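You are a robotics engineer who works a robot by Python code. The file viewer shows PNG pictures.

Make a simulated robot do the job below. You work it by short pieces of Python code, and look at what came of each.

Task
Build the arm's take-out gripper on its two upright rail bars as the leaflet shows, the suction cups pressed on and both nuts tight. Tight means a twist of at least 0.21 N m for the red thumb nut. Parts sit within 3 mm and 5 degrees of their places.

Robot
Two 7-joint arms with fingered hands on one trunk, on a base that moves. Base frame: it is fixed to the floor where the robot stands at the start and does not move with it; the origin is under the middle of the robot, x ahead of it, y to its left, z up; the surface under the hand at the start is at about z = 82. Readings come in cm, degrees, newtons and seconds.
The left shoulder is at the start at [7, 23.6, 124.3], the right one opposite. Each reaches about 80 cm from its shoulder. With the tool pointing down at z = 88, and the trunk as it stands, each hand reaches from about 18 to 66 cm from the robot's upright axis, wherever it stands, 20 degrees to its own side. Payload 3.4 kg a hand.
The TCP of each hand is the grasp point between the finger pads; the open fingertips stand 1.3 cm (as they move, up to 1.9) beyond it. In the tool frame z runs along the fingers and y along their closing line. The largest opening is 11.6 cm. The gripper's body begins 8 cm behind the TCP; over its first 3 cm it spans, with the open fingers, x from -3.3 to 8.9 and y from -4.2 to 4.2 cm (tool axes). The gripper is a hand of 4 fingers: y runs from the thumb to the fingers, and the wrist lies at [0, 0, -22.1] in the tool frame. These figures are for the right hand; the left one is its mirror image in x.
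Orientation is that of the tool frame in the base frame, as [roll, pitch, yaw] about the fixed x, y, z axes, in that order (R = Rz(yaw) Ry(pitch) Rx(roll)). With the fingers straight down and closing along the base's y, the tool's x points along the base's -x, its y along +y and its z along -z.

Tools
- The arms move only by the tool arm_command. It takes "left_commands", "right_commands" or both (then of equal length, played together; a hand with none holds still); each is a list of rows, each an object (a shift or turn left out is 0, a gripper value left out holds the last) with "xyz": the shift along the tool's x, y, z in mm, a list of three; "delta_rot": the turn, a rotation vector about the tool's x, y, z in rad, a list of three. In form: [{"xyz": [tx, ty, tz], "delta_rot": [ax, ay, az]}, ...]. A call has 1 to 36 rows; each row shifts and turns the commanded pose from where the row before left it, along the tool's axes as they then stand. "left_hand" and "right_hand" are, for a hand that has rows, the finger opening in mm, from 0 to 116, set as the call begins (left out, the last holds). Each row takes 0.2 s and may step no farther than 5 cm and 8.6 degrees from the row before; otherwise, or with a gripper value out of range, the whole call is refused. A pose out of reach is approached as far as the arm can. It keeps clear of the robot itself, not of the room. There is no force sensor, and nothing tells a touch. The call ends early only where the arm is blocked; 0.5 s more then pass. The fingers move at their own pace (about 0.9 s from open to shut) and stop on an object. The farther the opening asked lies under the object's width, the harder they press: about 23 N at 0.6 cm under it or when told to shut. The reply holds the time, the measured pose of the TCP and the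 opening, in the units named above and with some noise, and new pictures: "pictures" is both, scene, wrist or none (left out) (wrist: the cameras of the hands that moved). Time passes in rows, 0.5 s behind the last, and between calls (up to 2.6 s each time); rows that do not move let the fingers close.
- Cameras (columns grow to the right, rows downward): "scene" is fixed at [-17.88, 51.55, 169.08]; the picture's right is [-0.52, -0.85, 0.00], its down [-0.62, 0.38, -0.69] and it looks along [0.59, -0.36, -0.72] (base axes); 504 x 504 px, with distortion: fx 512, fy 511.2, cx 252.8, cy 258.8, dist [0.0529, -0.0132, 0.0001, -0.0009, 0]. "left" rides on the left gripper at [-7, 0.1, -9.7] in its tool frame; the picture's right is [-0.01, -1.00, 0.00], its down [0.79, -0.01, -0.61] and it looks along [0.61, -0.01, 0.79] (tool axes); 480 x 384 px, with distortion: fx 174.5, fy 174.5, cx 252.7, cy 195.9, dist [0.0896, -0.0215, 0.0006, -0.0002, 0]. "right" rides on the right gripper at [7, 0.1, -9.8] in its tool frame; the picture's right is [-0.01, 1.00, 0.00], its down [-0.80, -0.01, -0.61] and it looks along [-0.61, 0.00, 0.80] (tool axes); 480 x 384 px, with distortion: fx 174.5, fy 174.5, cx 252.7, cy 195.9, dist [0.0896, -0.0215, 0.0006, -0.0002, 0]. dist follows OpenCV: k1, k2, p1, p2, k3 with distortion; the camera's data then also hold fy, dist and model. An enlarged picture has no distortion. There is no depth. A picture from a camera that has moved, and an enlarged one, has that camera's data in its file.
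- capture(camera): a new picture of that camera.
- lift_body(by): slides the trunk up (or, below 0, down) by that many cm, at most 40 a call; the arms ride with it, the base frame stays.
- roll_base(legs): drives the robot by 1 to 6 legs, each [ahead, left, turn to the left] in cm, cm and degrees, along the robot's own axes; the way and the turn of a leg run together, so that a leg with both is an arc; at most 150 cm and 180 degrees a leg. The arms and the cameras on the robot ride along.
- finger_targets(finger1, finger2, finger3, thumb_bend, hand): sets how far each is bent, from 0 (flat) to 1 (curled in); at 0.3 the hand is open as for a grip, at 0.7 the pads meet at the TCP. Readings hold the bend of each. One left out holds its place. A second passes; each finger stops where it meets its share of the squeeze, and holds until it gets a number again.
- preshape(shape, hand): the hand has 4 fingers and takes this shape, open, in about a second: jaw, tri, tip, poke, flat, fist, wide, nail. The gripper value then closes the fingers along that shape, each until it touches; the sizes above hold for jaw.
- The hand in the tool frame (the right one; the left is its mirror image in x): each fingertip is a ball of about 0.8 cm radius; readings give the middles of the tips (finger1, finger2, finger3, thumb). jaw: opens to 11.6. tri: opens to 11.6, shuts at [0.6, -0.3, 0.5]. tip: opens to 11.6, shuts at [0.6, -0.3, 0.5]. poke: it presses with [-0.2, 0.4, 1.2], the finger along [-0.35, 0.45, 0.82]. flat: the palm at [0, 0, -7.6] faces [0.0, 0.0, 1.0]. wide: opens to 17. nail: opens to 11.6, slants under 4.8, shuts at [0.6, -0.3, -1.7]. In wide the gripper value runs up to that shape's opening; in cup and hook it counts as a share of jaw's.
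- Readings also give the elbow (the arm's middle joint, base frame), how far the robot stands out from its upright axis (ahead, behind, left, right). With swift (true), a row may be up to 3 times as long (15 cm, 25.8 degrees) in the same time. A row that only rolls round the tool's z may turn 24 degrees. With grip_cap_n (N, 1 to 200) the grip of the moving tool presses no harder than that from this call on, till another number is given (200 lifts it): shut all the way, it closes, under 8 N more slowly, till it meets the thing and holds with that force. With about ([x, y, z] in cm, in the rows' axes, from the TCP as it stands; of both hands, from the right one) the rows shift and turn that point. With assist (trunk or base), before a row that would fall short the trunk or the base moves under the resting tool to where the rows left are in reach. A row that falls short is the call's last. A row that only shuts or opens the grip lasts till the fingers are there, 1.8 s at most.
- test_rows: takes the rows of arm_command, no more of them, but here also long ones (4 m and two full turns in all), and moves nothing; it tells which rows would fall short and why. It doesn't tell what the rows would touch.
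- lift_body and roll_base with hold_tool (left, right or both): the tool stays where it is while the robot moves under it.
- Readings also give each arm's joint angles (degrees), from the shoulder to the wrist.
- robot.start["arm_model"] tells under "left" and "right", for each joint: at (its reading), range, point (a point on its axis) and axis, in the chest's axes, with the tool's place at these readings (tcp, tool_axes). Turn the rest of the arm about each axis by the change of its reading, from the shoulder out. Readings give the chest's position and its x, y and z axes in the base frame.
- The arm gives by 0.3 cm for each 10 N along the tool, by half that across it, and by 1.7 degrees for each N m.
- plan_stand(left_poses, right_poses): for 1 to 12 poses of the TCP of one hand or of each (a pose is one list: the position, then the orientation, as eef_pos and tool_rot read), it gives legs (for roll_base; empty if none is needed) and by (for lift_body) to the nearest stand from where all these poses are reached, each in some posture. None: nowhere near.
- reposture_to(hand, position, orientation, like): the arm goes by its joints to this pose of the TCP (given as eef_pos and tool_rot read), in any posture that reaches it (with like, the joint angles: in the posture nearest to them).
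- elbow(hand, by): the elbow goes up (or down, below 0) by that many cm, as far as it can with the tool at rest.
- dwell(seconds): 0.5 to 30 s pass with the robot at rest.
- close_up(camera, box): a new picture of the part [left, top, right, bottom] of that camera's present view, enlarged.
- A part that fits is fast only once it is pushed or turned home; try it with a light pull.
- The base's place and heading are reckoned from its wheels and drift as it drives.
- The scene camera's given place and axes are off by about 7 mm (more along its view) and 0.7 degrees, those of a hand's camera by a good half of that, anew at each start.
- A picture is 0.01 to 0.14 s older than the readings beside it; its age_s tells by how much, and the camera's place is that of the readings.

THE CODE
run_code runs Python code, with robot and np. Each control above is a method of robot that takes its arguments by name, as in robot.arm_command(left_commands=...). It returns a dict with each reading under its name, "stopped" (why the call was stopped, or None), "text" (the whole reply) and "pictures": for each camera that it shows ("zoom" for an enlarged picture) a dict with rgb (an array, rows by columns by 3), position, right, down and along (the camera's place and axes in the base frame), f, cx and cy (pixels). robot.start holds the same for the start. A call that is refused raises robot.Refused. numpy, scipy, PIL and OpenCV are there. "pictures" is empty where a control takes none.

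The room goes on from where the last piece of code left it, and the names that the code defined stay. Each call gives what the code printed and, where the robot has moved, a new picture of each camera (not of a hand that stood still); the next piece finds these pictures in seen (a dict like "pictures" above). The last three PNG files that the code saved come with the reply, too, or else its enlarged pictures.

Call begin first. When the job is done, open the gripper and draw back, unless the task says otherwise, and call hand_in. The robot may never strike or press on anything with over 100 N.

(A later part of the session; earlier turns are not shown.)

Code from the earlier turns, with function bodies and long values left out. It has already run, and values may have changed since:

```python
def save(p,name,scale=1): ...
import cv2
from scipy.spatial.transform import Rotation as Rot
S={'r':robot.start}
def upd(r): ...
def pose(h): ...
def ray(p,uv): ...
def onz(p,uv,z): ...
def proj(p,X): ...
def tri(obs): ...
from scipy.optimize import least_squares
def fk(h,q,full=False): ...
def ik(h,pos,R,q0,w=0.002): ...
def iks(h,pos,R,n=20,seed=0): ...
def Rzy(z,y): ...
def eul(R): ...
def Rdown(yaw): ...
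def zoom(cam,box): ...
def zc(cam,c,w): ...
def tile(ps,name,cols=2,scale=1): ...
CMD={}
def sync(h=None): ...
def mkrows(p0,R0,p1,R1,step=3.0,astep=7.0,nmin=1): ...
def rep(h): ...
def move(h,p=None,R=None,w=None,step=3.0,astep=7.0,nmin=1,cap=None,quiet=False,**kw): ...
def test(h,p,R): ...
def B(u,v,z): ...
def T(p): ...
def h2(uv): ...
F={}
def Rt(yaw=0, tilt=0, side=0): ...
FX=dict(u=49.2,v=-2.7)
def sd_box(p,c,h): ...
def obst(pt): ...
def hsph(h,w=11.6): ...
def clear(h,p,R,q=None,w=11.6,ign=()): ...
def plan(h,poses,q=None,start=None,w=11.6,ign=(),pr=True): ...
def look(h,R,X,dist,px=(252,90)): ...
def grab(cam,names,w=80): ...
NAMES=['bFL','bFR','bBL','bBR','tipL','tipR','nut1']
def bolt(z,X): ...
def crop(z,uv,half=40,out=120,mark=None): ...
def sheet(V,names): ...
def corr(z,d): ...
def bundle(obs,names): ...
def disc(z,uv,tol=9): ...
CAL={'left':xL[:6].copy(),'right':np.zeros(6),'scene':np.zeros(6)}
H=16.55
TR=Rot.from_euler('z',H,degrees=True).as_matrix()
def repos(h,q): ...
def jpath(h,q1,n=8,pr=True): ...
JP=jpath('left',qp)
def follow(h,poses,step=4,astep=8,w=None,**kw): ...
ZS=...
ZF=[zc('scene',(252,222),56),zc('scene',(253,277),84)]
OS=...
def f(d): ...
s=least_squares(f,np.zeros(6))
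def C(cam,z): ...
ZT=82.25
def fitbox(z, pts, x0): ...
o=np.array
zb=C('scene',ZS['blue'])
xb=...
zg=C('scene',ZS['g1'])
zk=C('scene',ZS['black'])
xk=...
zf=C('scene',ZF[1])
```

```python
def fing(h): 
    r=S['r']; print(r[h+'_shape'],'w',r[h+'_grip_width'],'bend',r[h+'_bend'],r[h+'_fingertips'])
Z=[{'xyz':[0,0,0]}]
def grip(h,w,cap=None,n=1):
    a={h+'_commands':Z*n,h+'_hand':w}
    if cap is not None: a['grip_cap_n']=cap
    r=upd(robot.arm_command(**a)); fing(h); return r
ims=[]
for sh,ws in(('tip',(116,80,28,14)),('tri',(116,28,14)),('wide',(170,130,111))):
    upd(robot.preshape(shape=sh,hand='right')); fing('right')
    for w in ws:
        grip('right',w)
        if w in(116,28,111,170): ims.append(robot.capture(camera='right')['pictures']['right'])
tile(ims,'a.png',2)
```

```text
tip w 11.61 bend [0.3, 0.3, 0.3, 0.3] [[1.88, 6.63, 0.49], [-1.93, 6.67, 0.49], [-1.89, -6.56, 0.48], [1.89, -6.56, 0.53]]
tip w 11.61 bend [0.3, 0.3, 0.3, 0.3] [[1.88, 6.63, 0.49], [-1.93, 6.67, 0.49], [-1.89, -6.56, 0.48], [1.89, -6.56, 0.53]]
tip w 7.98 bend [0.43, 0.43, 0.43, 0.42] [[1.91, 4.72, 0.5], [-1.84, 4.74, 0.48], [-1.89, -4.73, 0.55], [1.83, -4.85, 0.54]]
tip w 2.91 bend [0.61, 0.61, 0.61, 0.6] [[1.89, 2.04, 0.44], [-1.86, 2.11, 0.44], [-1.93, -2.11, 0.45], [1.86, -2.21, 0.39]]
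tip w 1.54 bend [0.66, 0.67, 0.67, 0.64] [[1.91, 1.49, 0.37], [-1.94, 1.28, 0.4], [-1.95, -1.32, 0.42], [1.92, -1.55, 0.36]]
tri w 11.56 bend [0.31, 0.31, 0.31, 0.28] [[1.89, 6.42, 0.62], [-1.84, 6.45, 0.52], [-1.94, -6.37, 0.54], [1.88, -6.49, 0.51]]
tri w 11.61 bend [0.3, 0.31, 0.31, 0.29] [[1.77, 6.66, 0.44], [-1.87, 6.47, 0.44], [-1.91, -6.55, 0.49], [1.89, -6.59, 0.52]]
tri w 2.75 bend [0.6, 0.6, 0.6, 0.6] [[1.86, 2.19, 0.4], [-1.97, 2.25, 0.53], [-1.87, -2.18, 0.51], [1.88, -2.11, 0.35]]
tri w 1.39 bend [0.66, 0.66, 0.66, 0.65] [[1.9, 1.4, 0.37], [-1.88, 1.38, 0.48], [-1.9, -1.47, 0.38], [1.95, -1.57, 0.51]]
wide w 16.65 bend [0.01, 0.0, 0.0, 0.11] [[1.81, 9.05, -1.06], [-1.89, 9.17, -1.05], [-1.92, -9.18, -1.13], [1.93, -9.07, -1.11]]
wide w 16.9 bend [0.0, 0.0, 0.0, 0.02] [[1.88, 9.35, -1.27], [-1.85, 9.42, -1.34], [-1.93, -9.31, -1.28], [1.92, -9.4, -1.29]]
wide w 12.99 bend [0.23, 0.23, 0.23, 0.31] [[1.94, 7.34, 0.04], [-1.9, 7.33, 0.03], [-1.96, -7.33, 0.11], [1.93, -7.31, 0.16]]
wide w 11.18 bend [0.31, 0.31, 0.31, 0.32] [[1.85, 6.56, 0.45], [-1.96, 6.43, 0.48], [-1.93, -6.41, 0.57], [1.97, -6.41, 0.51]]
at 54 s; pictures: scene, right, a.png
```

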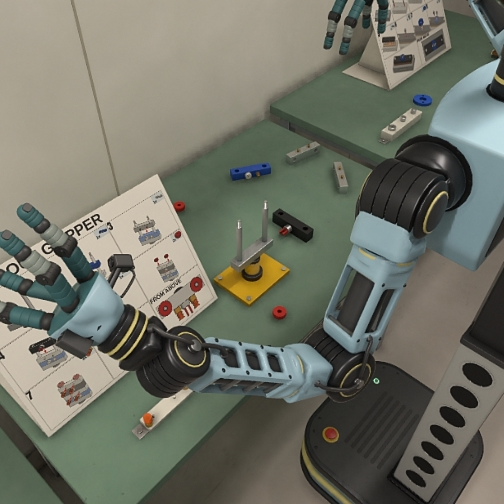

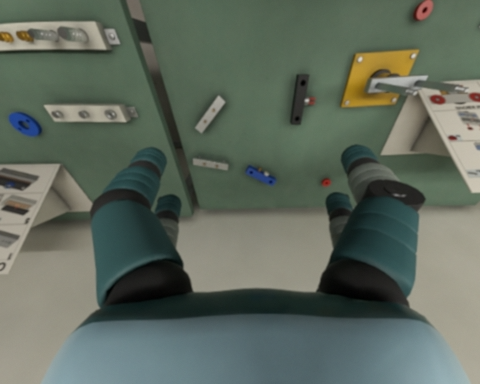

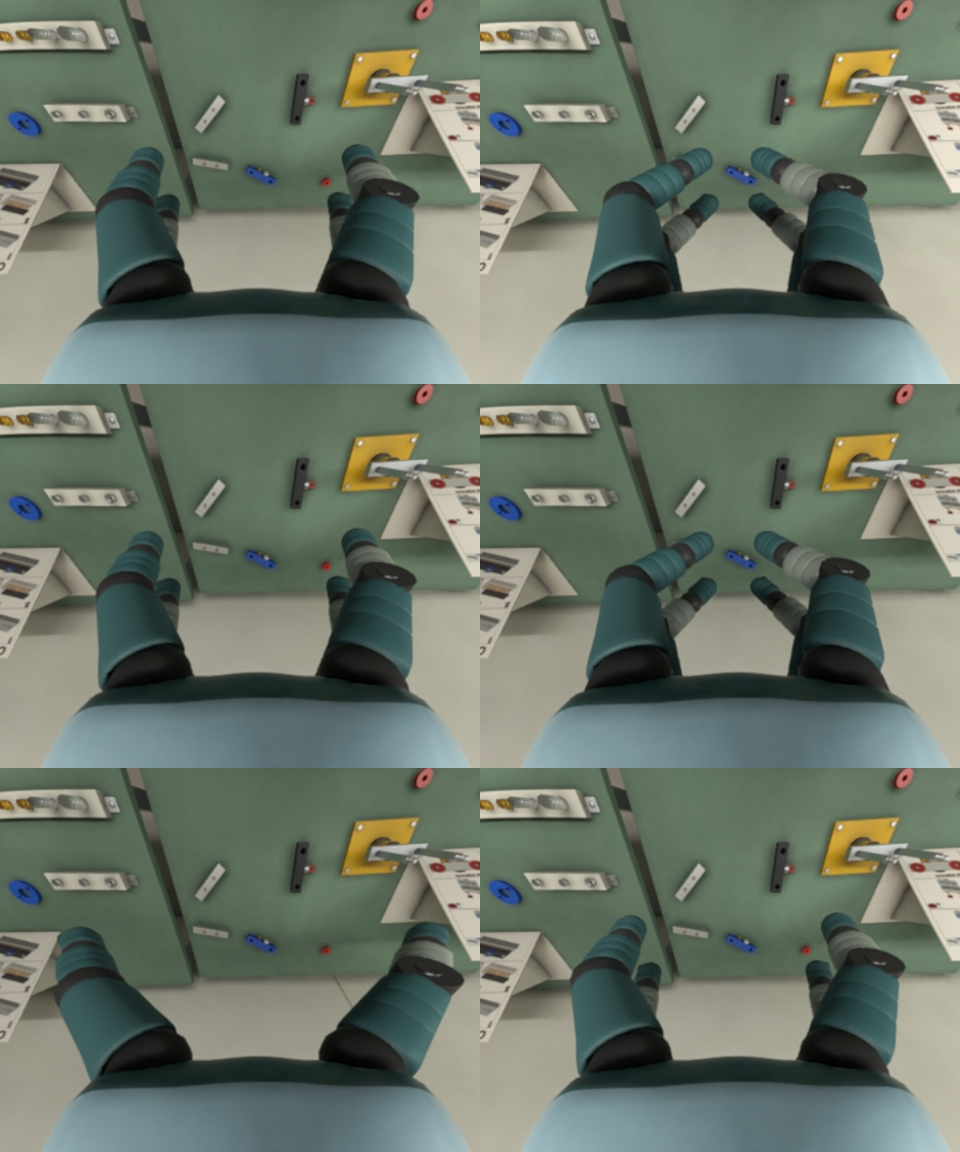

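```python
OFF=np.zeros(3)
def B(u,v,z): return TR@np.array([u,v,z],float)+OFF
def T(p): return (np.asarray(p)-OFF)@TR
def Td(d): return np.asarray(d)@TR
FT={n:T(F[n]) for n in NAMES}   # features in table frame
TR0=TR.copy()
def C(cam,z):
    o=corr(z,CAL[cam])
    if cam=='scene':
        M=TR@TR0.T; o['position']=M@o['position']+OFF
        for k in('right','down','along'): o[k]=M@o[k]
    return o
def where():
    x,y,a=S['r']['robot x, y, heading']; t=T([x,y,0]); return np.array([t[0],t[1],a-H])
def drive(u,v,a=0):
    w=where(); legs=[]
    d=Rot.from_euler('z',-w[2],degrees=True).apply([u-w[0],v-w[1],0])
    if np.linalg.norm(d)>0.3: legs.append([float(d[0]),float(d[1]),0])
    if abs(a-w[2])>1.5: legs.append([0,0,float(a-w[2])])
    r=upd(robot.roll_base(legs=legs)); sync(); print('at',where(),[l for l in r['text'].split('\n') if 'bump' in l or 'short' in l]); return r
upd(robot.preshape(shape='wide',hand='right'))
print(where()); drive(12,-10)
PC=B(48.5,-3.9,83.5)
PR=[look('right',Rt(0,0),PC,37,(252,60)),look('right',Rt(0,25),PC,33,(252,70)),look('right',Rt(0,15,25),PC,35,(252,110)),look('right',Rt(45,0),PC,36,(252,100)),look('right',Rt(90,0),PC,37,(252,70)),
    look('right',Rt(90,0,25),PC,35,(252,110)),look('right',Rt(135,0),PC,37,(252,70)),look('right',Rt(-45,0),PC,37,(252,100)),look('right',Rt(-90,0),PC,37,(252,70)),look('right',Rt(-135,0),PC,37,(252,90))]
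plan('right',PR,w=17)
```

```text
[ 10.51 -23.68  -0.95]
at [ 12.06 -10.16  -0.95] []
[ 55.88  -4.11 110.92] err 0.00 (np.float64(7.1), 'leaflet') [101.   2. -87.  77. 100. -95. -15.] elbow [ 45. -33. 130.]
[ 44.17  -4.09 107.28] err 0.00 (np.float64(5.7), 'fixture') [107.   2. -93. 119.  81. -91.  27.] elbow [ 45. -32. 132.]
[ 42.3  -14.14 105.16] err 2.20 (np.float64(6.0), 'fixture') [ 94.  47. -91. 143.  76. -67.  12.] elbow [ 39. -52. 125.]
[ 49.75  -2.85 109.52] err 0.00 (np.float64(6.2), 'fixture') [101.   3. -88.  91. 101. -93. -48.] elbow [ 45. -33. 130.]
[ 48.7    2.12 110.91] err 0.00 (np.float64(6.9), 'leaflet') [101.  -8. -85.  80. 100. -96. -92.] elbow [ 45. -28. 130.]
[ 48.63 -14.17 106.02] err 0.00 (np.float64(8.1), 'fixture') [  84.   46.  -80.  125.   95.  -73. -104.] elbow [ 39. -52. 122.]
[ 44.38   0.49 110.91] err 0.00 (np.float64(7.0), 'fixture') [ 100.   -4.  -83.   93.  101.  -96. -128.] elbow [ 45. -30. 129.]
[ 49.44  -5.05 110.51] err 0.00 (np.float64(7.5), 'fixture') [111.   7. -95.  95. 111. -86.  40.] elbow [ 44. -35. 134.]
[ 48.3   -9.92 110.91] err 0.00 (np.float64(8.9), 'leaflet') [ 117.   17. -100.  106.  115.  -82.   84.] elbow [ 43. -40. 136.]
[ 46.22  -5.95 110.71] err 0.00 (np.float64(8.3), 'fixture') [ 123.    8. -104.  103.  121.  -76.  131.] elbow [ 42. -36. 139.]
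at 57 s; pictures: scene, right, left
```

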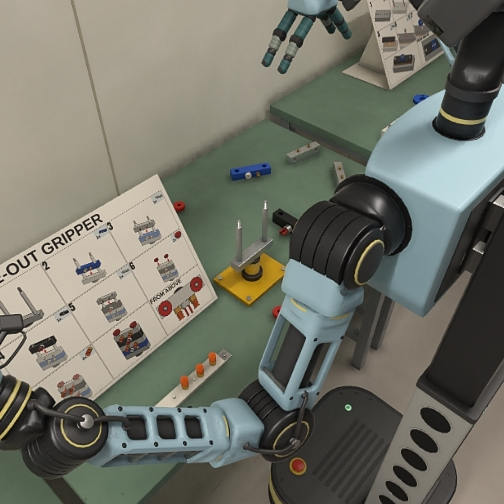

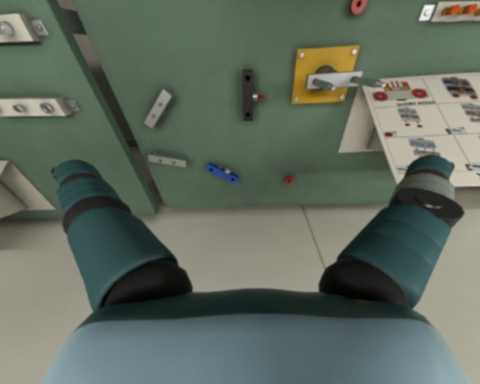

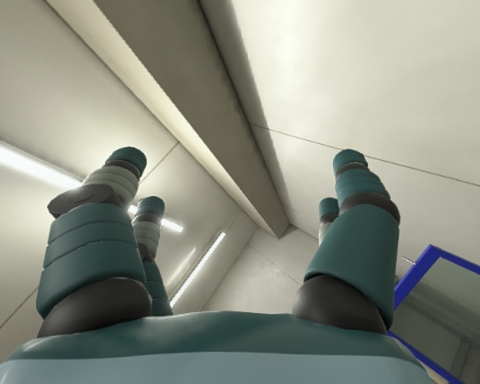

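```python
PR[2]=look('right',Rt(0,0,20),PC,37,(252,110))
order=[0,2,3,4,5,6,4,3,1,7,8,9]
VR=[];done=set()
for k in order:
    p,R=PR[k]
    if not move('right',p,R,quiet=True): break
    if k in done: continue
    done.add(k); upd(robot.dwell(seconds=0.5)); rep('right')
    VR.append(grab('right',NAMES[:6],w=90)+(pose('right'),))
OR=sheet(VR,NAMES[:4]); print(len(OR))
xR=bundle(OR,NAMES[:4])
dd=np.mean([xR[6+3*k:9+3*k]-F[n] for k,n in enumerate(NAMES[:4])],0); print('shift',dd)
ims=[];IDX=[]
for n in('tipL','tipR'):
  for i,(p,zs_,ps) in enumerate(VR):
    if n in zs_:
        z=corr(zs_[n],xR[:6]); uv=proj(z,F[n]+dd)[0]; ims.append(crop(z,uv,75,150)); IDX.append((i,n,uv))
tile(ims,'b.png',7); print([(a,b) for a,b,c in IDX])
```

```text
right pos [ 54.76  12.06 110.73] err [ 0.02  0.08 -0.19] rot err [-0.19 -0.06 -0.05] w 16.98 q [107.6, 2.5, -94.9, 78.8, 107.9, -89.6, -15.6]
right pos [ 50.11   1.21 108.6 ] err [0.04 0.06 0.03] rot err [-0.16 -0.15 -0.25] w 16.98 q [100.3, 41.2, -90.5, 122.8, 103.1, -71.3, -9.6]
right pos [ 48.63  11.53 109.3 ] err [ 0.12  0.09 -0.22] rot err [ 0.22 -0.01 -0.25] w 16.99 q [104.4, 3.5, -90.7, 91.7, 104.3, -89.4, -47.8]
right pos [ 46.14  15.94 111.01] err [0.06 0.04 0.1 ] rot err [-0.    0.   -0.25] w 16.99 q [104.1, -7.0, -87.3, 81.4, 103.6, -92.9, -91.9]
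right pos [ 50.87   0.59 105.66] err [ 0.22  0.32 -0.36] rot err [ 0.24 -0.12 -0.23] w 16.99 q [86.8, 46.7, -84.0, 124.9, 95.7, -69.6, -103.5]
right pos [ 42.46  13.38 111.05] err [0.06 0.26 0.14] rot err [-0.09  0.05 -0.05] w 16.99 q [101.8, -3.6, -84.3, 93.2, 102.1, -94.1, -128.1]
right pos [ 43.59   9.06 107.11] err [ 0.09  0.4  -0.17] rot err [-0.   -0.31  0.11] w 16.99 q [118.1, 0.6, -98.5, 119.4, 88.1, -80.8, 27.8]
right pos [ 48.95   9.57 110.59] err [0.12 0.33 0.08] rot err [0.1  0.18 0.05] w 16.99 q [111.0, 7.5, -95.2, 95.7, 110.5, -85.5, 40.5]
right pos [ 49.22   4.63 111.05] err [0.09 0.38 0.14] rot err [ 0.22 -0.04 -0.05] w 16.99 q [116.7, 17.1, -99.0, 106.4, 114.2, -82.3, 84.7]
right pos [ 46.16   7.66 110.82] err [0.16 0.2  0.11] rot err [-0.09  0.05 -0.15] w 16.99 q [123.0, 8.4, -102.9, 103.5, 120.8, -76.5, 131.7]
36
d [-0.11  0.4  -0.25] [0.06 0.09 0.65] sd [0.15 0.16 0.13] [0.24 0.24 0.19] rms 0.0482855003128938
bFL [44.7   1.63 83.7 ]
bFR [ 44.57 -10.14  83.8 ]
bBL [53.46  1.49 83.85]
bBR [ 53.33 -10.25  83.86]
0 [('bFL', [0.03, -0.05]), ('bFR', [0.02, -0.07]), ('bBL', [0.02, -0.05]), ('bBR', [0.0, -0.04])]
1 [('bFL', [-0.08, -0.01]), ('bFR', [-0.03, -0.0]), ('bBL', [-0.02, 0.02]), ('bBR', [-0.02, 0.03])]
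2 [('bFL', [0.03, -0.01]), ('bFR', [0.02, 0.03]), ('bBL', [0.04, 0.02]), ('bBR', [0.03, 0.04])]
3 [('bFL', [0.05, 0.03]), ('bFR', [0.03, 0.09]), ('bBL', [0.08, 0.02]), ('bBR', [0.06, 0.08])]
4 [('bFR', [0.02, -0.04]), ('bBL', [-0.0, -0.0]), ('bBR', [0.01, -0.01])]
5 [('bFL', [-0.09, -0.03]), ('bFR', [-0.1, -0.01]), ('bBL', [-0.07, -0.03])]
6 [('bFL', [-0.1, 0.06]), ('bFR', [-0.1, 0.11])]
7 [('bFL', [-0.05, -0.02]), ('bFR', [-0.06, -0.01]), ('bBL', [-0.08, 0.02]), ('bBR', [-0.06, 0.03])]
8 [('bFL', [-0.01, -0.03]), ('bFR', [-0.0, -0.0]), ('bBL', [-0.0, -0.02]), ('bBR', [0.03, 0.02])]
9 [('bFL', [0.06, -0.04]), ('bFR', [0.07, -0.01]), ('bBL', [0.08, -0.01]), ('bBR', [0.1, -0.01])]
shift [ 0.13 -0.43  0.15]
[(0, 'tipL'), (1, 'tipL'), (2, 'tipL'), (3, 'tipL'), (4, 'tipL'), (5, 'tipL'), (6, 'tipL'), (7, 'tipL'), (9, 'tipL'), (0, 'tipR'), (1, 'tipR'), (2, 'tipR'), (4, 'tipR'), (5, 'tipR'), (6, 'tipR'), (7, 'tipR'), (8, 'tipR'), (9, 'tipR')]
at 87 s; pictures: scene, right, a.png, b.png
```

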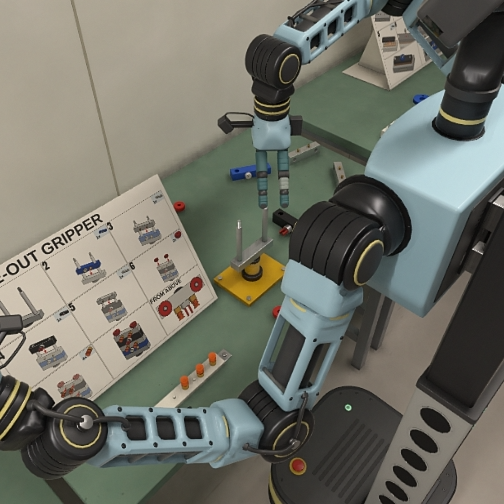

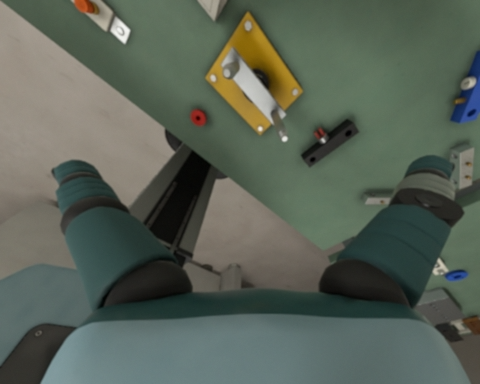

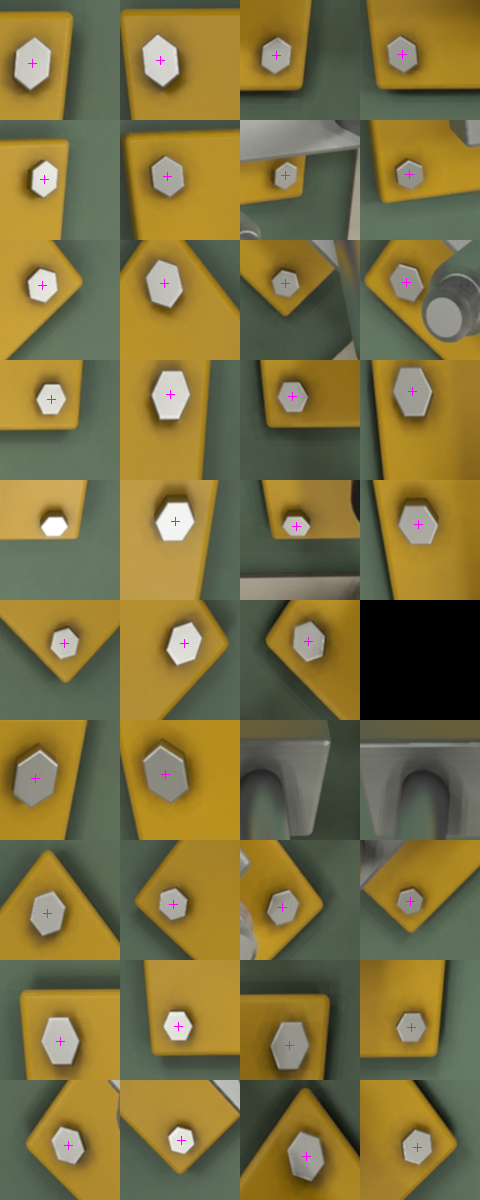

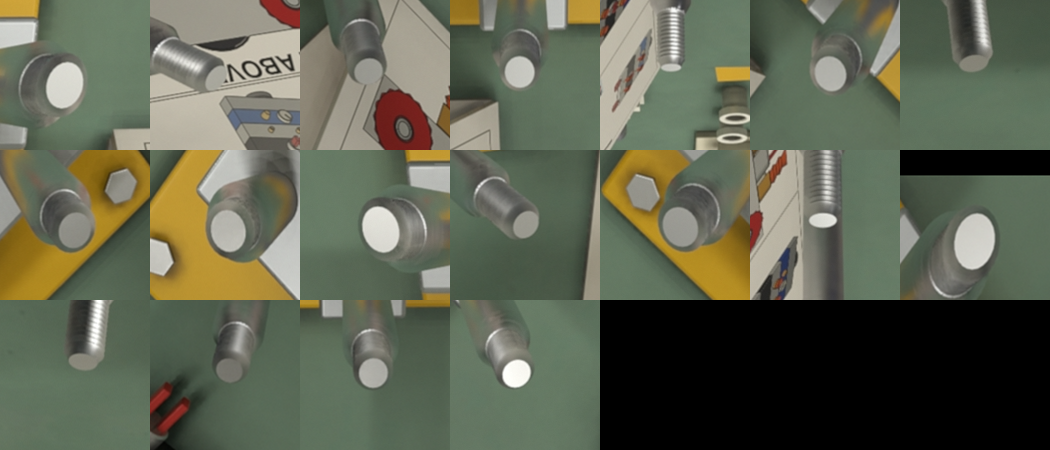

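```python
cl=[(63,85),(216,78),(368,70),(519,71),(671,66),(830,73),(972,63),(73,230),(227,232),(380,229),(526,224),(681,228),(823,219),(976,241),(84,361),(230,369),(373,373),(516,373)]
OTR=[]
for k,((i,n,uv),c) in enumerate(zip(IDX,cl)):
    z=VR[i][1][n]; q=uv+np.array([c[0]-150*(k%7)-75,c[1]-150*(k//7)-75]); d=disc(z,q)
    good=d is not None and np.linalg.norm(d-q)<3
    OTR.append((i,n,z,d if good else q))
xR=bundle(OR+OTR,NAMES[:6]); CAL['right']=xR[:6].copy()
def register(pts):
    # pts: name->base position; refit heading and offset of the table frame
    global H,TR,OFF
    A=np.array([FT[n] for n in pts]);Bm=np.array([pts[n] for n in pts])
    def f(x): return (A@Rot.from_euler('z',x[0],degrees=True).as_matrix().T+x[1:]-Bm).ravel()
    s=least_squares(f,np.r_[H,OFF]); H=s.x[0];OFF=s.x[1:];TR=Rot.from_euler('z',H,degrees=True).as_matrix()
    for n in FT: F[n]=B(*FT[n])
    print('H',H,'OFF',OFF,'res',s.fun)
register({n:xR[6+3*k:9+3*k] for k,n in enumerate(NAMES[:6])})
```

```text
d [-0.11  0.29 -0.3 ] [-0.11  0.12  0.59] sd [0.04 0.07 0.09] [0.05 0.11 0.11] rms 0.04965874369100363
bFL [44.69  1.63 83.67]
bFR [ 44.57 -10.15  83.77]
bBL [53.45  1.49 83.86]
bBR [ 53.34 -10.25  83.83]
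tipL [ 49.07  -0.3  102.2 ]
tipR [ 48.98  -8.29 102.22]
0 [('bFL', [0.04, -0.05]), ('bFR', [0.02, -0.07]), ('bBL', [0.02, -0.04]), ('bBR', [0.01, -0.04]), ('tipL', [0.05, -0.01]), ('tipR', [0.04, -0.02])]
1 [('bFL', [-0.09, -0.02]), ('bFR', [-0.04, 0.0]), ('bBL', [-0.02, 0.02]), ('bBR', [-0.03, 0.02]), ('tipL', [-0.08, -0.05]), ('tipR', [-0.06, -0.05])]
2 [('bFL', [0.03, -0.01]), ('bFR', [0.02, 0.03]), ('bBL', [0.04, 0.02]), ('bBR', [0.03, 0.04]), ('tipL', [0.04, 0.04]), ('tipR', [0.04, 0.04])]
3 [('bFL', [0.05, 0.03]), ('bFR', [0.04, 0.09]), ('bBL', [0.08, 0.03]), ('bBR', [0.06, 0.07]), ('tipL', [0.06, 0.02])]
4 [('bFR', [0.01, -0.04]), ('bBL', [0.0, -0.0]), ('bBR', [0.0, -0.01]), ('tipL', [0.05, -0.01]), ('tipR', [0.06, -0.01])]
5 [('bFL', [-0.08, -0.03]), ('bFR', [-0.09, -0.01]), ('bBL', [-0.06, -0.03]), ('tipL', [-0.06, -0.02]), ('tipR', [-0.07, -0.0])]
6 [('bFL', [-0.1, 0.06]), ('bFR', [-0.1, 0.12]), ('tipL', [-0.06, 0.08]), ('tipR', [-0.1, 0.12])]
7 [('bFL', [-0.05, -0.02]), ('bFR', [-0.06, -0.01]), ('bBL', [-0.08, 0.02]), ('bBR', [-0.07, 0.02]), ('tipL', [-0.04, 0.01]), ('tipR', [-0.06, 0.01])]
8 [('bFL', [-0.01, -0.03]), ('bFR', [0.0, -0.0]), ('bBL', [0.0, -0.02]), ('bBR', [0.03, 0.02]), ('tipR', [0.0, -0.04])]
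9 [('bFL', [0.06, -0.04]), ('bFR', [0.07, -0.01]), ('bBL', [0.08, -0.0]), ('bBR', [0.11, -0.01]), ('tipL', [0.04, -0.05]), ('tipR', [0.07, -0.01])]
H 15.845943182297864 OFF [0.01 0.16 0.05] res [-0.06  0.02  0.06 -0.04 -0.06  0.01  0.04  0.12 -0.15  0.07 -0.05 -0.24 -0.    0.04  0.19 -0.   -0.07  0.13]
at 87 s; pictures: none, as the robot has not moved
```

```python
FT.update(tipL=o([49,0.14,102.25]),tipR=o([49,-7.86,102.25]),bFL=o([44.6,2.04,83.75]),bFR=o([44.6,-9.76,83.75]),bBL=o([53.4,2.04,83.75]),bBR=o([53.4,-9.76,83.75]))
register({n:xR[6+3*k:9+3*k] for k,n in enumerate(NAMES[:6])}); FX.update(u=49.0,v=-3.86); ZT=82.3
def Rz(a): return Rot.from_euler('z',a,degrees=True).as_matrix()
def Ry(a): return Rot.from_euler('y',a,degrees=True).as_matrix()
def Rx(a): return Rot.from_euler('x',a,degrees=True).as_matrix()
# ---- edge models: list of (point, tangent) in the part frame, by camera position in the part frame
def m_block(W,L,Hh,hr=0.65,hs=4.0,ends=True):
    def g(c):
        hh=o([W,L,Hh])/2; E=[]
        for a in range(3):
            b,d=[i for i in range(3) if i!=a]
            if a!=1 and not ends: continue
            for sb in(1,-1):
                for sd in(1,-1):
                    if sb*c[b]>hh[b] or sd*c[d]>hh[d]:
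                        for t in np.linspace(-.88,.88,24 if a==1 else 7):
                            p=np.zeros(3);p[a]=t*hh[a];p[b]=sb*hh[b];p[d]=sd*hh[d];E.append((p,np.eye(3)[a]))
        for s in(1,-1):
            if s*c[2]>hh[2]+0.12*np.linalg.norm(c):
                for y in(hs,-hs):
                    for t in np.linspace(0,2*np.pi,20,endpoint=False):
                        E.append((o([hr*np.cos(t),y+hr*np.sin(t),s*hh[2]]),o([-np.sin(t),np.cos(t),0])))
        return E
    return g
def search(z,X,Tn,rng,thr=2.0):
    if '_g' not in z: z['_g']=cv2.GaussianBlur(z['rgb'].astype(np.float32),(0,0),1.0)
    g=z['_g']; a=proj(z,X);b=proj(z,X+0.01*Tn); t=b-a;t/=np.linalg.norm(t,axis=1,keepdims=True)+1e-12; n=np.c_[-t[:,1],t[:,0]]
    s=np.arange(-rng-1,rng+1.01,0.5); prof=0
    for k in(-2,0,2):
        Pn=a[:,None]+n[:,None]*s[None,:,None]+t[:,None]*k
        prof=prof+cv2.remap(g,Pn[...,0].astype(np.float32),Pn[...,1].astype(np.float32),cv2.INTER_LINEAR,borderMode=cv2.BORDER_REPLICATE)/3
    gr=np.linalg.norm(prof[:,2:]-prof[:,:-2],axis=2); ss=s[1:-1]
    pk=np.zeros_like(gr,bool); pk[:,1:-1]=(gr[:,1:-1]>=gr[:,2:])&(gr[:,1:-1]>=gr[:,:-2])
    sc=np.sqrt(gr)*pk*np.exp(-0.5*(ss/rng)**2); i=sc.argmax(1); ii=np.arange(len(a)); i=np.clip(i,1,len(ss)-2)
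    y0,y1,y2=gr[ii,i-1],gr[ii,i],gr[ii,i+1]; off=ss[i]+0.25*np.clip((y0-y2)/(y0-2*y1+y2-1e-9),-1,1)
    ok=(y1>thr)&pk[ii,i]&(a[:,0]>3)&(a[:,1]>3)&(a[:,0]<g.shape[1]-4)&(a[:,1]<g.shape[0]-4)
    return a+n*off[:,None],n,ok
def fit(zs_,model,p,R,free=(1,1,1,1,1,1),rngs=(.5,.3,.2,.1,.06,.05),pr=True,sig=(1,.15)):
    p=o(p,float).copy();R=R.copy(); fr=np.array(free,bool)
    for rg in rngs:
        D=[]
        for z in zs_:
            E=model(R.T@(z['position']-p)); Xl=o([e[0] for e in E]);Tl=o([e[1] for e in E])
            sc=z['f']/((p-z['position'])@z['along']); q,n,ok=search(z,Xl@R.T+p,Tl@R.T,max(2.5,rg*sc)); D.append((z,Xl[ok],q[ok],n[ok],sc))
        def app(x):
            d=np.zeros(6);d[fr]=x; return p+TR@d[:3],Rot.from_rotvec(TR@d[3:]).as_matrix()@R,d
        def f(x):
            pp,RR,d=app(x)
            return np.concatenate([((proj(z,X@RR.T+pp)-q)*n).sum(1)/sc for z,X,q,n,sc in D if len(X)]+[d[:3]*.02/sig[0],d[3:]*.02/sig[1]])
        s=least_squares(f,np.zeros(fr.sum()),loss='cauchy',f_scale=max(.015,rg/5)); p,R,_=app(s.x)
    if pr: print('fit',T(p),'rpy',o(eul(TR.T@R)),'med res %.3f'%np.median(np.abs(s.fun)),'inl %.2f'%(np.abs(s.fun)<.03).mean(),len(s.fun))
    return p,R
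def over(z,model,p,R,col=(255,0,255),im=None):
    im=z['rgb'].copy() if im is None else im
    E=model(R.T@(z['position']-p))
    for q in proj(z,o([e[0] for e in E])@R.T+p):
        if np.isfinite(q).all() and np.abs(q).max()<5000: cv2.circle(im,(int(round(q[0]*16)),int(round(q[1]*16))),16,col,-1,cv2.LINE_AA,4)
    return im
def shot(cam,X,size,p=None):
    # enlarged, corrected picture about the point X, 'size' cm across
    p=C(cam,p or robot.capture(camera=cam)['pictures'][cam]); d=(X-p['position'])@p['along']
    lo=56 if cam=='scene' else 50
    return C(cam,zc(cam,proj(p,X)[0],int(np.clip(size*p['f']/d,lo,p['rgb'].shape[1]))))
def fingers(h,**k):
    r=upd(robot.finger_targets(hand=h,**k)); fing(h); return r
PIN=o([-1.9,0,0.5])
def at(X,R,pt=PIN): return X-R@pt,R
pb=B(75.4,-32.6,ZT+1.0); Rb=TR@Rz(-30.6)
Rg=Rz(-30.6)@Rt(0,25)
path=[(B(55,-20,110),Rt(-45,10)),at(pb+[0,0,8],Rg)]
plan('right',path+[at(pb,Rg)],w=17)
follow('right',path)
fingers('right',finger1=0,thumb_bend=0,finger2=0.2,finger3=0.2)
z1=shot('right',pb,17); z2=shot('scene',pb,16)
MB=m_block(2.5,11,2.05)
pb,Rb=fit([z1],MB,pb,Rb,free=(1,1,1,0,0,1),rngs=(1,.7,.5,.3,.2,.1,.06))
tile([over(z1,MB,pb,Rb),over(z2,MB,pb,Rb)],'a.png',2,1.5)
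```

```text
H 15.913562816762678 OFF [0.04 0.11 0.01] res [-0.01  0.01  0.09 -0.02 -0.02 -0.01  0.02  0.05 -0.1   0.02 -0.01 -0.07 -0.   -0.02  0.06 -0.   -0.02  0.04]
[ 55. -20. 110.] err 0.00 (np.float64(8.7), 'fixture') [ 117.   38. -105.  115.  101.  -80.   30.] elbow [ 40. -48. 134.]
[ 73.74 -31.62  90.95] err 0.00 (np.float64(6.8), 'table') [  95.   26. -123.   76.   74.  -58.   -0.] elbow [ 44. -44. 125.]
[ 73.74 -31.62  82.95] err 0.00 (np.float64(-1.2), 'table') [  84.   21. -124.   65.   71.  -51.    1.] elbow [ 45. -41. 120.]
right pos [79.63 -9.57 91.35] err [0.02 0.51 0.39] rot err [ 0.03  0.1  -0.01] w 17.0 q [94.9, 26.3, -121.3, 76.2, 74.1, -59.8, -0.2]
fingers w 16.94 bend [0.0, 0.19, 0.19, 0.0] [[1.93, 9.23, -1.22], [-1.93, 7.61, 0.0], [-1.91, -7.59, 0.01], [1.91, -9.3, -1.08]]
fit [ 75.32 -32.24  83.41] rpy [  0.     0.   -30.41] med res 0.020 inl 0.66 141
at 93 s; pictures: scene, right, a.png
```

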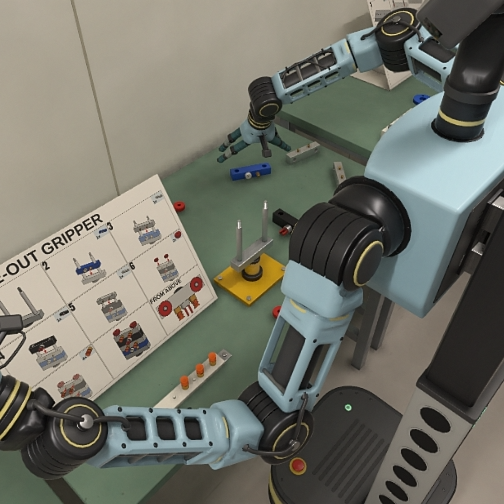

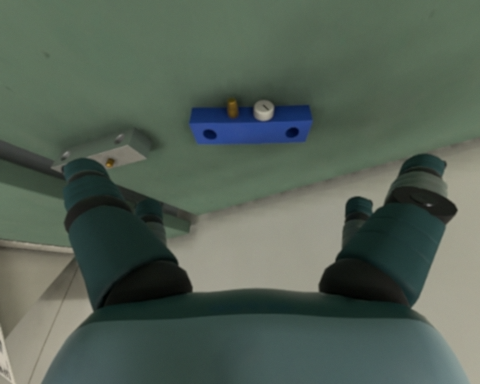

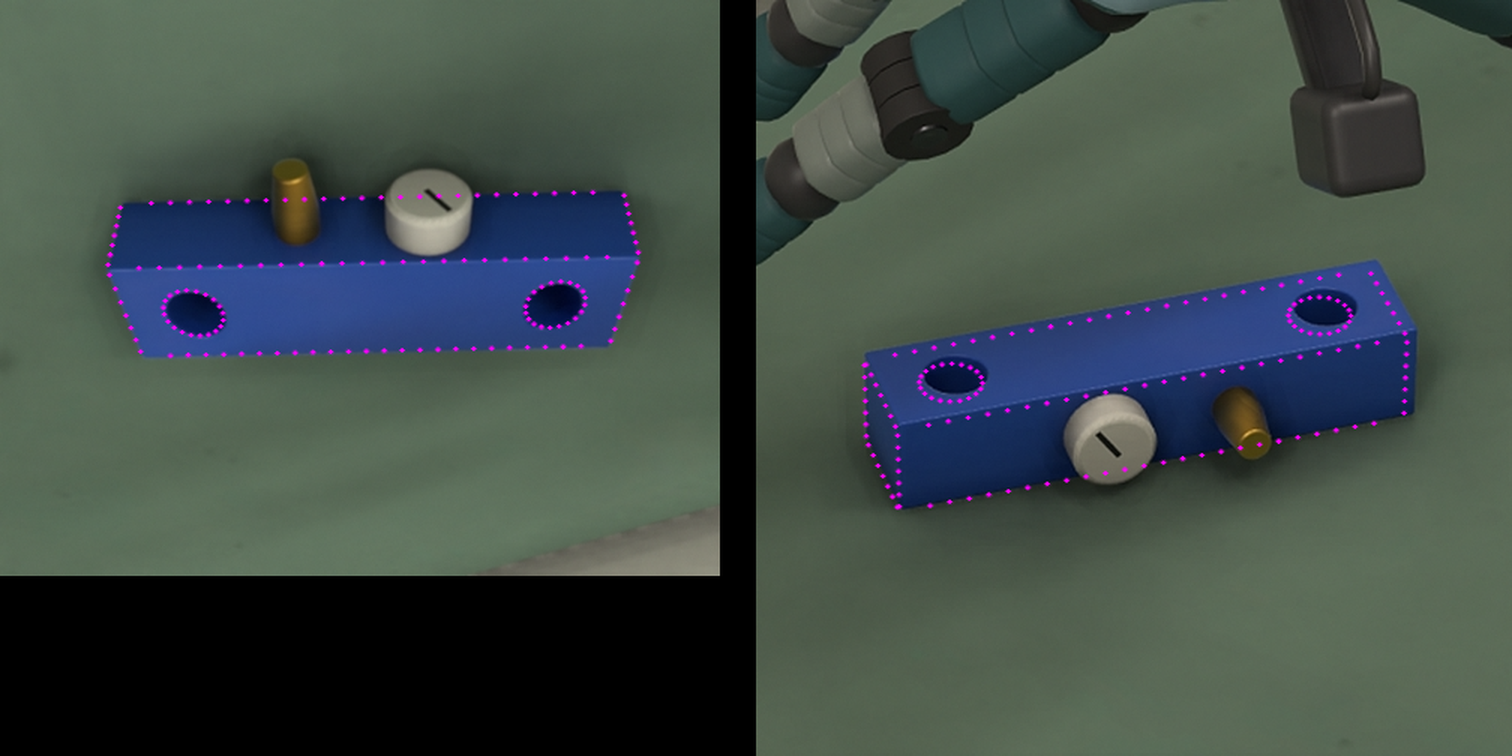

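```python
def goto(h,p,R,tol=0.04,tries=3,**k):
    p=o(p,float)
    for i in range(tries):
        sync(h); ok=move(h,p,R,quiet=True,**k)
        if not ok: return False
        k={a:b for a,b in k.items() if a in('step','astep')}
        pp,RR=pose(h)
        if np.linalg.norm(pp-p)<tol and Rot.from_matrix(RR.T@R).magnitude()<0.004: break
    pp,RR=pose(h); print(h,'at',T(pp),'err',Td(pp-p),np.degrees(Td(Rot.from_matrix(RR@R.T).as_rotvec())),'n',i+1,'q',o(S['r'][h+'_joint angles']).round(0)); return True
def fitdims(z,mk,dims,p,R,free=(1,1,1,0,0,1),fixed=()):
    dims=o(dims,float); fr=np.array(free,bool); idx=[i for i in range(len(dims)) if i not in fixed]
    for rg in(.15,.08,.05):
        c=R.T@(z['position']-p); E=mk(*dims)(c); Xl=o([e[0] for e in E]);Tl=o([e[1] for e in E])
        sc=z['f']/((p-z['position'])@z['along']); q,n,ok=search(z,Xl@R.T+p,Tl@R.T,max(2.5,rg*sc))
        J=[]
        for i in idx:
            d2=dims.copy();d2[i]+=1e-4;J.append((o([e[0] for e in mk(*d2)(c)])-Xl)/1e-4)
        J=o(J)
        def app(x):
            d=np.zeros(6);d[fr]=x[:fr.sum()];return p+TR@d[:3],Rot.from_rotvec(TR@d[3:]).as_matrix()@R,x[fr.sum():]
        def f(x):
            pp,RR,dd=app(x);X=Xl+np.tensordot(dd,J,1); return np.r_[(((proj(z,X@RR.T+pp)-q)*n).sum(1)/sc)[ok],x*0.02]
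        s=least_squares(f,np.zeros(fr.sum()+len(idx)),loss='cauchy',f_scale=.015);p,R,dd=app(s.x);dims[idx]+=dd
    print('dims',dims,T(p),o(eul(TR.T@R)),'med %.3f'%np.median(np.abs(s.fun))); return dims,p,R
fitdims(z1,m_block,[2.5,11,2.05,.65,4],pb,Rb,fixed=(4,))
fitdims(z2,m_block,[2.5,11,2.05,.65,4],pb+TR@o([.1,-.15,.05]),Rb,free=(1,1,0,0,0,1))
Rg=Rz(-30.4)@Rt(0,25)
goto('right',*at(pb+[0,0,3.5],Rg))
z1=shot('right',pb,17)
d,pb,Rb=fitdims(z1,m_block,[2.5,11,2.05,.65,4],*fit([z1],MB,pb,Rb,free=(1,1,1,0,0,1)),fixed=(4,))
```

```text
dims [ 2.59 11.13  2.11  0.64  4.  ] [ 75.48 -32.34  83.21] [  0.     0.   -30.41] med 0.006
dims [ 2.6  11.21  2.14  0.65  4.02] [ 75.32 -32.41  83.46] [  0.     0.   -30.29] med 0.004
right at [ 73.71 -31.32  86.53] err [ 0.06 -0.05 -0.03] [0.13 0.04 0.23] n 3 q [  89.   25. -122.   72.   70.  -56.    1.]
fit [ 75.34 -32.24  83.28] rpy [  0.     0.   -30.92] med res 0.021 inl 0.70 142
dims [ 2.59 11.11  2.12  0.63  4.  ] [ 75.48 -32.32  83.15] [  0.     0.   -30.76] med 0.008
at 95 s; pictures: scene, right, 259_zoom.png
```

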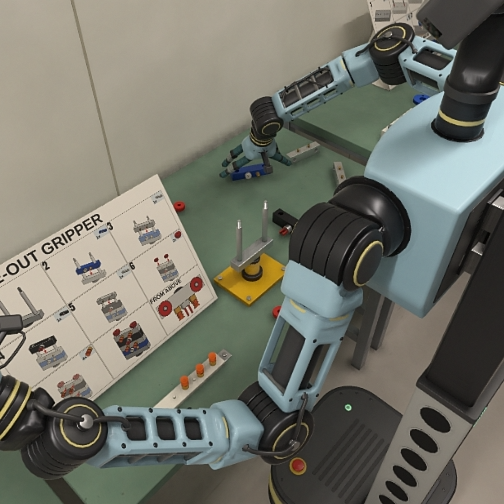

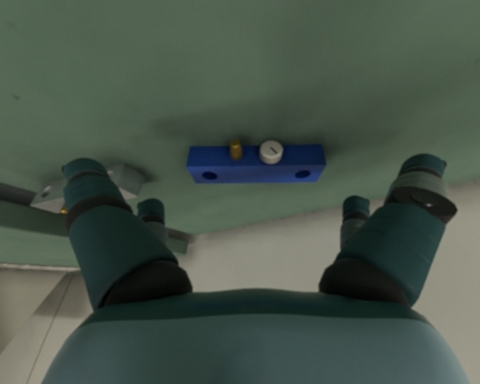

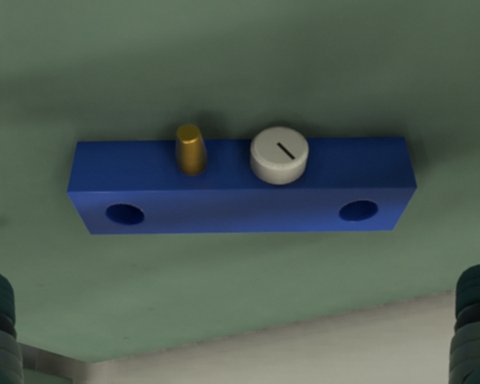

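```python
MB=m_block(2.59,11.12,2.11,0.635)
Rg=Rz(-30.6)@Rt(0,25)
goto('right',*at(pb+[0,0,0.3],Rg),step=1.0)
z1=shot('right',pb,20); pb,Rb=fit([z1],MB,pb,Rb,free=(1,1,1,0,0,1))
def inhand(h,p,R):
    ph,Rh=pose(h); return Rh.T@(p-ph),Rh.T@R
print(inhand('right',pb,Rb)[0])
fingers('right',finger2=0.5,finger3=0.5)
z2=shot('right',pb,20); pb,Rb=fit([z2],MB,pb,Rb); print(inhand('right',pb,Rb)[0]); 
tile([over(z1,MB,pb,Rb),over(z2,MB,pb,Rb),shot('scene',pb,22)],'a.png',3)
```

```text
right at [ 73.82 -31.36  83.16] err [ 0.01 -0.02  0.06] [ 0.23 -0.14 -0.09] n 3 q [  84.   22. -123.   66.   70.  -52.    2.]
fit [ 75.45 -32.45  83.26] rpy [  0.     0.   -30.42] med res 0.007 inl 0.89 143
[-1.81 -0.11  0.74]
fingers w 16.94 bend [0.0, 0.33, 0.3, 0.0] [[1.93, 9.23, -1.22], [-1.99, 6.1, 0.64], [-1.94, -6.5, 0.35], [1.91, -9.3, -1.08]]
fit [ 75.41 -32.52  83.09] rpy [  0.15   0.35 -30.25] med res 0.008 inl 0.86 140
[-1.75 -0.21  0.93]
at 100 s; pictures: scene, right, a.png
```

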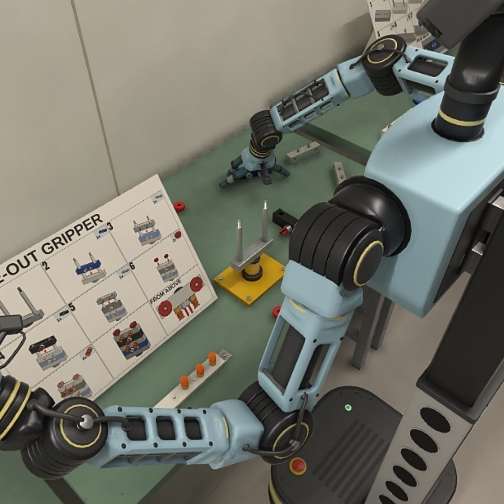

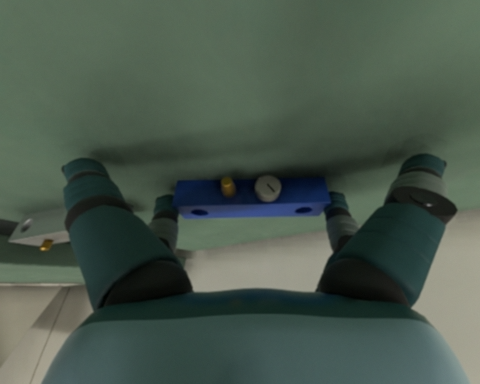

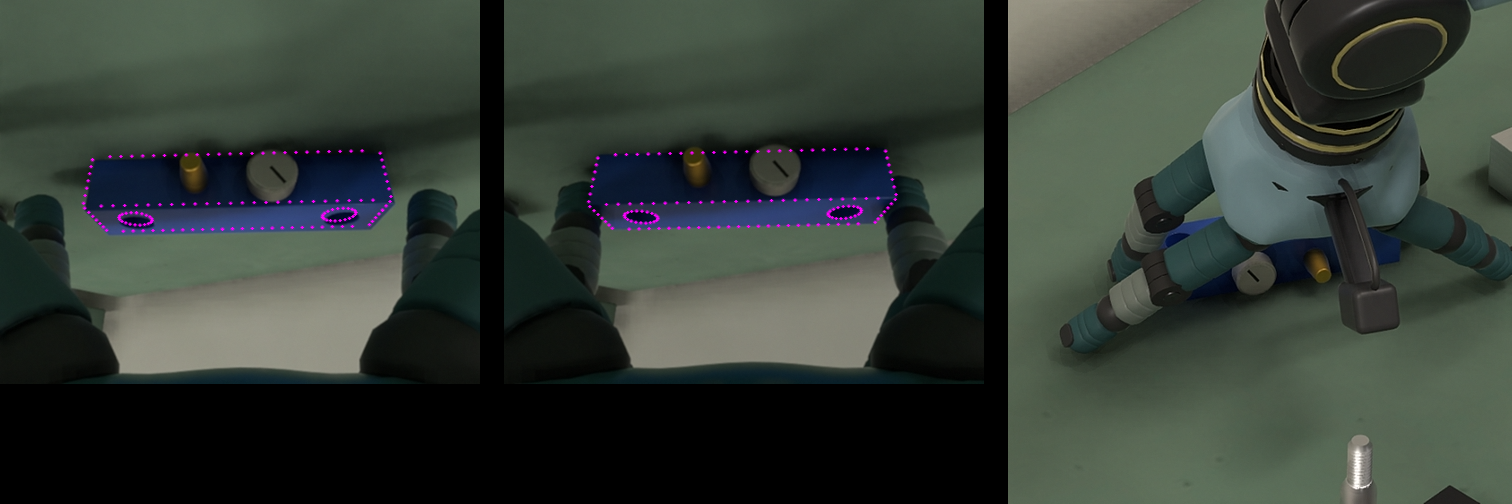

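```python
def track(h,M,ih,size=17,rngs=(.4,.25,.15,.08,.05),**k):
    ph,Rh=pose(h); p=ph+Rh@ih[0];R=Rh@ih[1]; z=shot(h,p,size); p,R=fit([z],M,p,R,rngs=rngs,**k); ih=inhand(h,p,R)
    print('  in hand',ih[0],o(eul(ih[1])).round(1)); return ih,p,R,over(z,M,p,R)
ih=inhand('right',pb,Rb); print(ih[0],eul(ih[1]))
sync(); p,R=pose('right'); move('right',p+[0,0,1.5],step=0.5); fing('right')
ih,pb,Rb,i1=track('right',MB,ih)
X=pose('right')[0]+pose('right')[1]@PIN
move('right',*at(X+[0,0,1],Rz(-30.6)@Rt(0,45))); ih,pb,Rb,i2=track('right',MB,ih)
move('right',*at(X+[0,0,1],Rz(-30.6)@Rt(0,25))); ih,pb,Rb,i3=track('right',MB,ih); fing('right')
tile([i1,i2,i3],'a.png',3)
```

```text
[-1.75 -0.21  0.93] [179.9062423415572, -25.454546381845187, 179.49925365395285]
right pos [79.7  -9.68 84.56] err [ 0.09  0.11 -0.14] rot err [-0.15  0.14  0.02] w 16.94 q [86.3, 22.6, -122.7, 68.5, 69.9, -53.6, 1.8]
fingers w 16.94 bend [0.0, 0.33, 0.3, 0.0] [[1.93, 9.23, -1.22], [-1.94, 6.12, 0.61], [-1.89, -6.6, 0.47], [1.91, -9.3, -1.08]]
fit [ 75.37 -32.53  84.54] rpy [ -0.6    2.73 -30.33] med res 0.008 inl 0.83 140
  in hand [-1.71 -0.36  0.81] [179.3 -27.7 179.6]
right pos [80.07 -9.73 84.79] err [ 0.14  0.01 -0.13] rot err [-0.04  0.11  0.42] w 16.94 q [81.6, 21.7, -123.7, 76.0, 38.0, -62.1, 26.4]
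fit [ 75.71 -32.62  85.43] rpy [ -1.1  -14.87 -30.63] med res 0.008 inl 0.95 142
  in hand [-1.77 -0.32  0.85] [ 178.6  -30.  -179.5]
right pos [79.73 -9.66 85.44] err [ 0.03  0.02 -0.12] rot err [-0.13  0.24  0.2 ] w 16.94 q [82.9, 24.6, -115.2, 68.6, 65.7, -57.8, -1.0]
fit [ 75.4  -32.6   85.44] rpy [ -0.99   3.85 -30.19] med res 0.007 inl 0.86 139
  in hand [-1.76 -0.44  0.8 ] [179.3 -28.7 179.8]
fingers w 16.94 bend [0.0, 0.33, 0.3, 0.0] [[1.93, 9.23, -1.22], [-1.94, 6.12, 0.61], [-1.89, -6.6, 0.47], [1.91, -9.3, -1.08]]
at 103 s; pictures: scene, right, a.png
```

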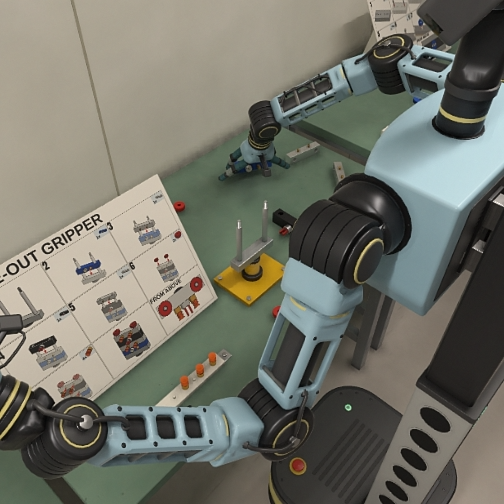

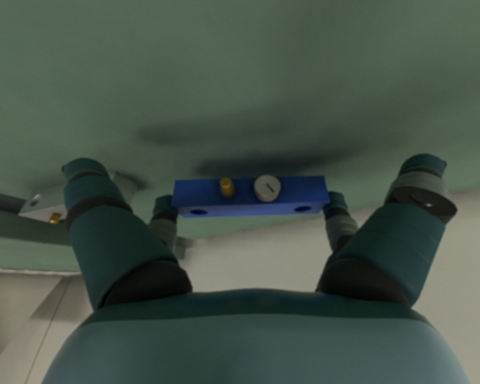

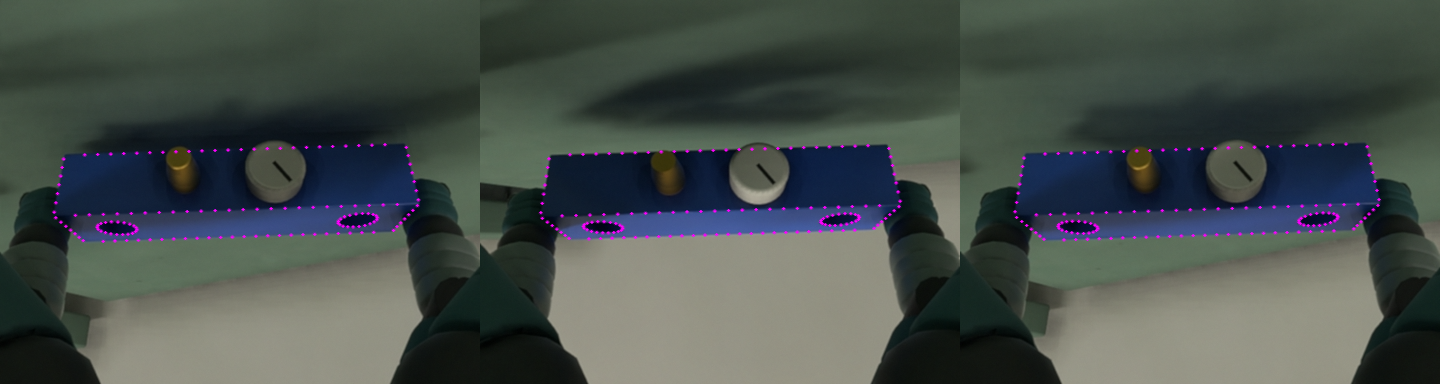

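```python
def cyl_sil(c,x,y,r,z0,z1,n):
    d=o([c[0]-x,c[1]-y]);D=np.linalg.norm(d);E=[]
    if D<2*r: return E
    a=np.arctan2(d[1],d[0]);b=np.arccos(r/D)
    for s in(1,-1):
        for zz in np.linspace(z0,z1,n): E.append((o([x+r*np.cos(a+s*b),y+r*np.sin(a+s*b),zz]),o([0,0,1.])))
    return E
def circ(x,y,z,r,n=16,a0=0,a1=2*np.pi):
    return [(o([x+r*np.cos(t),y+r*np.sin(t),z]),o([-np.sin(t),np.cos(t),0])) for t in np.linspace(a0,a1,n,endpoint=False)]
def m_fix(stack=0,top=True,bar=True):
    # origin: midway between the rail tips; bar top 11.3 below
    def g(c):
        E=[]
        for y in(4,-4):
            if stack<7.5: E+=cyl_sil(c,0,y,0.595,-11.3+stack+1.2,-2.6,14)
            if top:
                E+=cyl_sil(c,0,y,0.39,-1.4,-.35,6)
                if c[2]>1: E+=circ(0,y,0,.285,12)
        if bar: E+=[(p+o([0,0,-12.3]),t) for p,t in m_block(2.6,11.15,2.0)(c-o([0,0,-12.3])) if abs(abs(p[1])-4)>.7 or abs(p[0])>1 if not(stack>0 and p[2]>.99 and p[0]*c[0]<0)]
        return E
    return g
def place(ih,X,Rpart): 
    R=Rpart@ih[1].T; return X-R@ih[0],R
pf=B(49,-3.86,102.25); Rf=TR.copy()
path=[place(ih,B(74,-31,97),TR@Rz(-30)),place(ih,B(62,-22,107),TR@Rz(-15)),place(ih,B(49,-3.86,107.5),TR)]
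plan('right',path+[place(ih,B(49,-3.86,92),TR)],w=17,ign=('fixture',))
follow('right',path,step=3,astep=5)
ih,pb,Rb,i1=track('right',MB,ih)
goto('right',*place(ih,B(49,-3.86,105.0),TR),step=1)
ih,pb,Rb,i1=track('right',MB,ih)
za=shot('right',B(49,-3.86,97),24); pf,Rf=fit([za],m_fix(),pf,Rf,free=(1,1,1,0,0,1))
zs=shot('scene',B(49,-3.86,100),20)
tile([over(za,m_fix(),pf,Rf,im=over(za,MB,pb,Rb,(0,255,0))),over(zs,m_fix(),pf,Rf,im=over(zs,MB,pb,Rb,(0,255,0)))],'a.png',2,1.6)
```

```text
[ 72.56 -29.64  96.87] err 0.00 (np.float64(6.9), 'table') [  96.   31. -113.   87.   66.  -69.    4.] elbow [ 44. -46. 126.]
[ 60.26 -21.06 106.87] err 0.00 (np.float64(15.0), 'table') [ 109.   35. -105.  118.   73.  -82.   10.] elbow [ 42. -47. 131.]
[ 47.07  -3.41 107.37] err 0.00 (np.float64(9.5), 'leaflet') [109.   2. -96. 117.  78. -88.  26.] elbow [ 45. -32. 133.]
[47.07 -3.41 91.87] err 0.00 (np.float64(5.5), 'leaflet') [  95.   -5. -117.  112.   58.  -78.   36.] elbow [ 46. -29. 125.]
right pos [ 46.1    9.92 107.66] err [-0.14  0.18  0.28] rot err [-0.01  0.25  0.08] w 16.94 q [110.6, 2.2, -95.9, 117.6, 79.6, -87.2, 26.3]
fit [ 48.88  -3.6  107.62] rpy [ 0.14  4.02 -0.13] med res 0.007 inl 0.82 142
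  in hand [-1.65 -0.41  0.92] [ 179.2  -32.4 -179.9]
right at [ 47.08  -3.44 104.75] err [-0.03  0.02 -0.14] [ 0.19 -0.18 -0.18] n 3 q [ 109.    0. -101.  120.   72.  -86.   32.]
fit [ 48.84  -4.   104.76] rpy [ 0.19  0.47 -0.35] med res 0.006 inl 0.83 144
  in hand [-1.49 -0.56  0.94] [ 179.1  -33.1 -179.7]
fit [ 49.03  -3.91 102.31] rpy [0.   0.   0.15] med res 0.017 inl 0.58 184
at 110 s; pictures: scene, right, a.png
```

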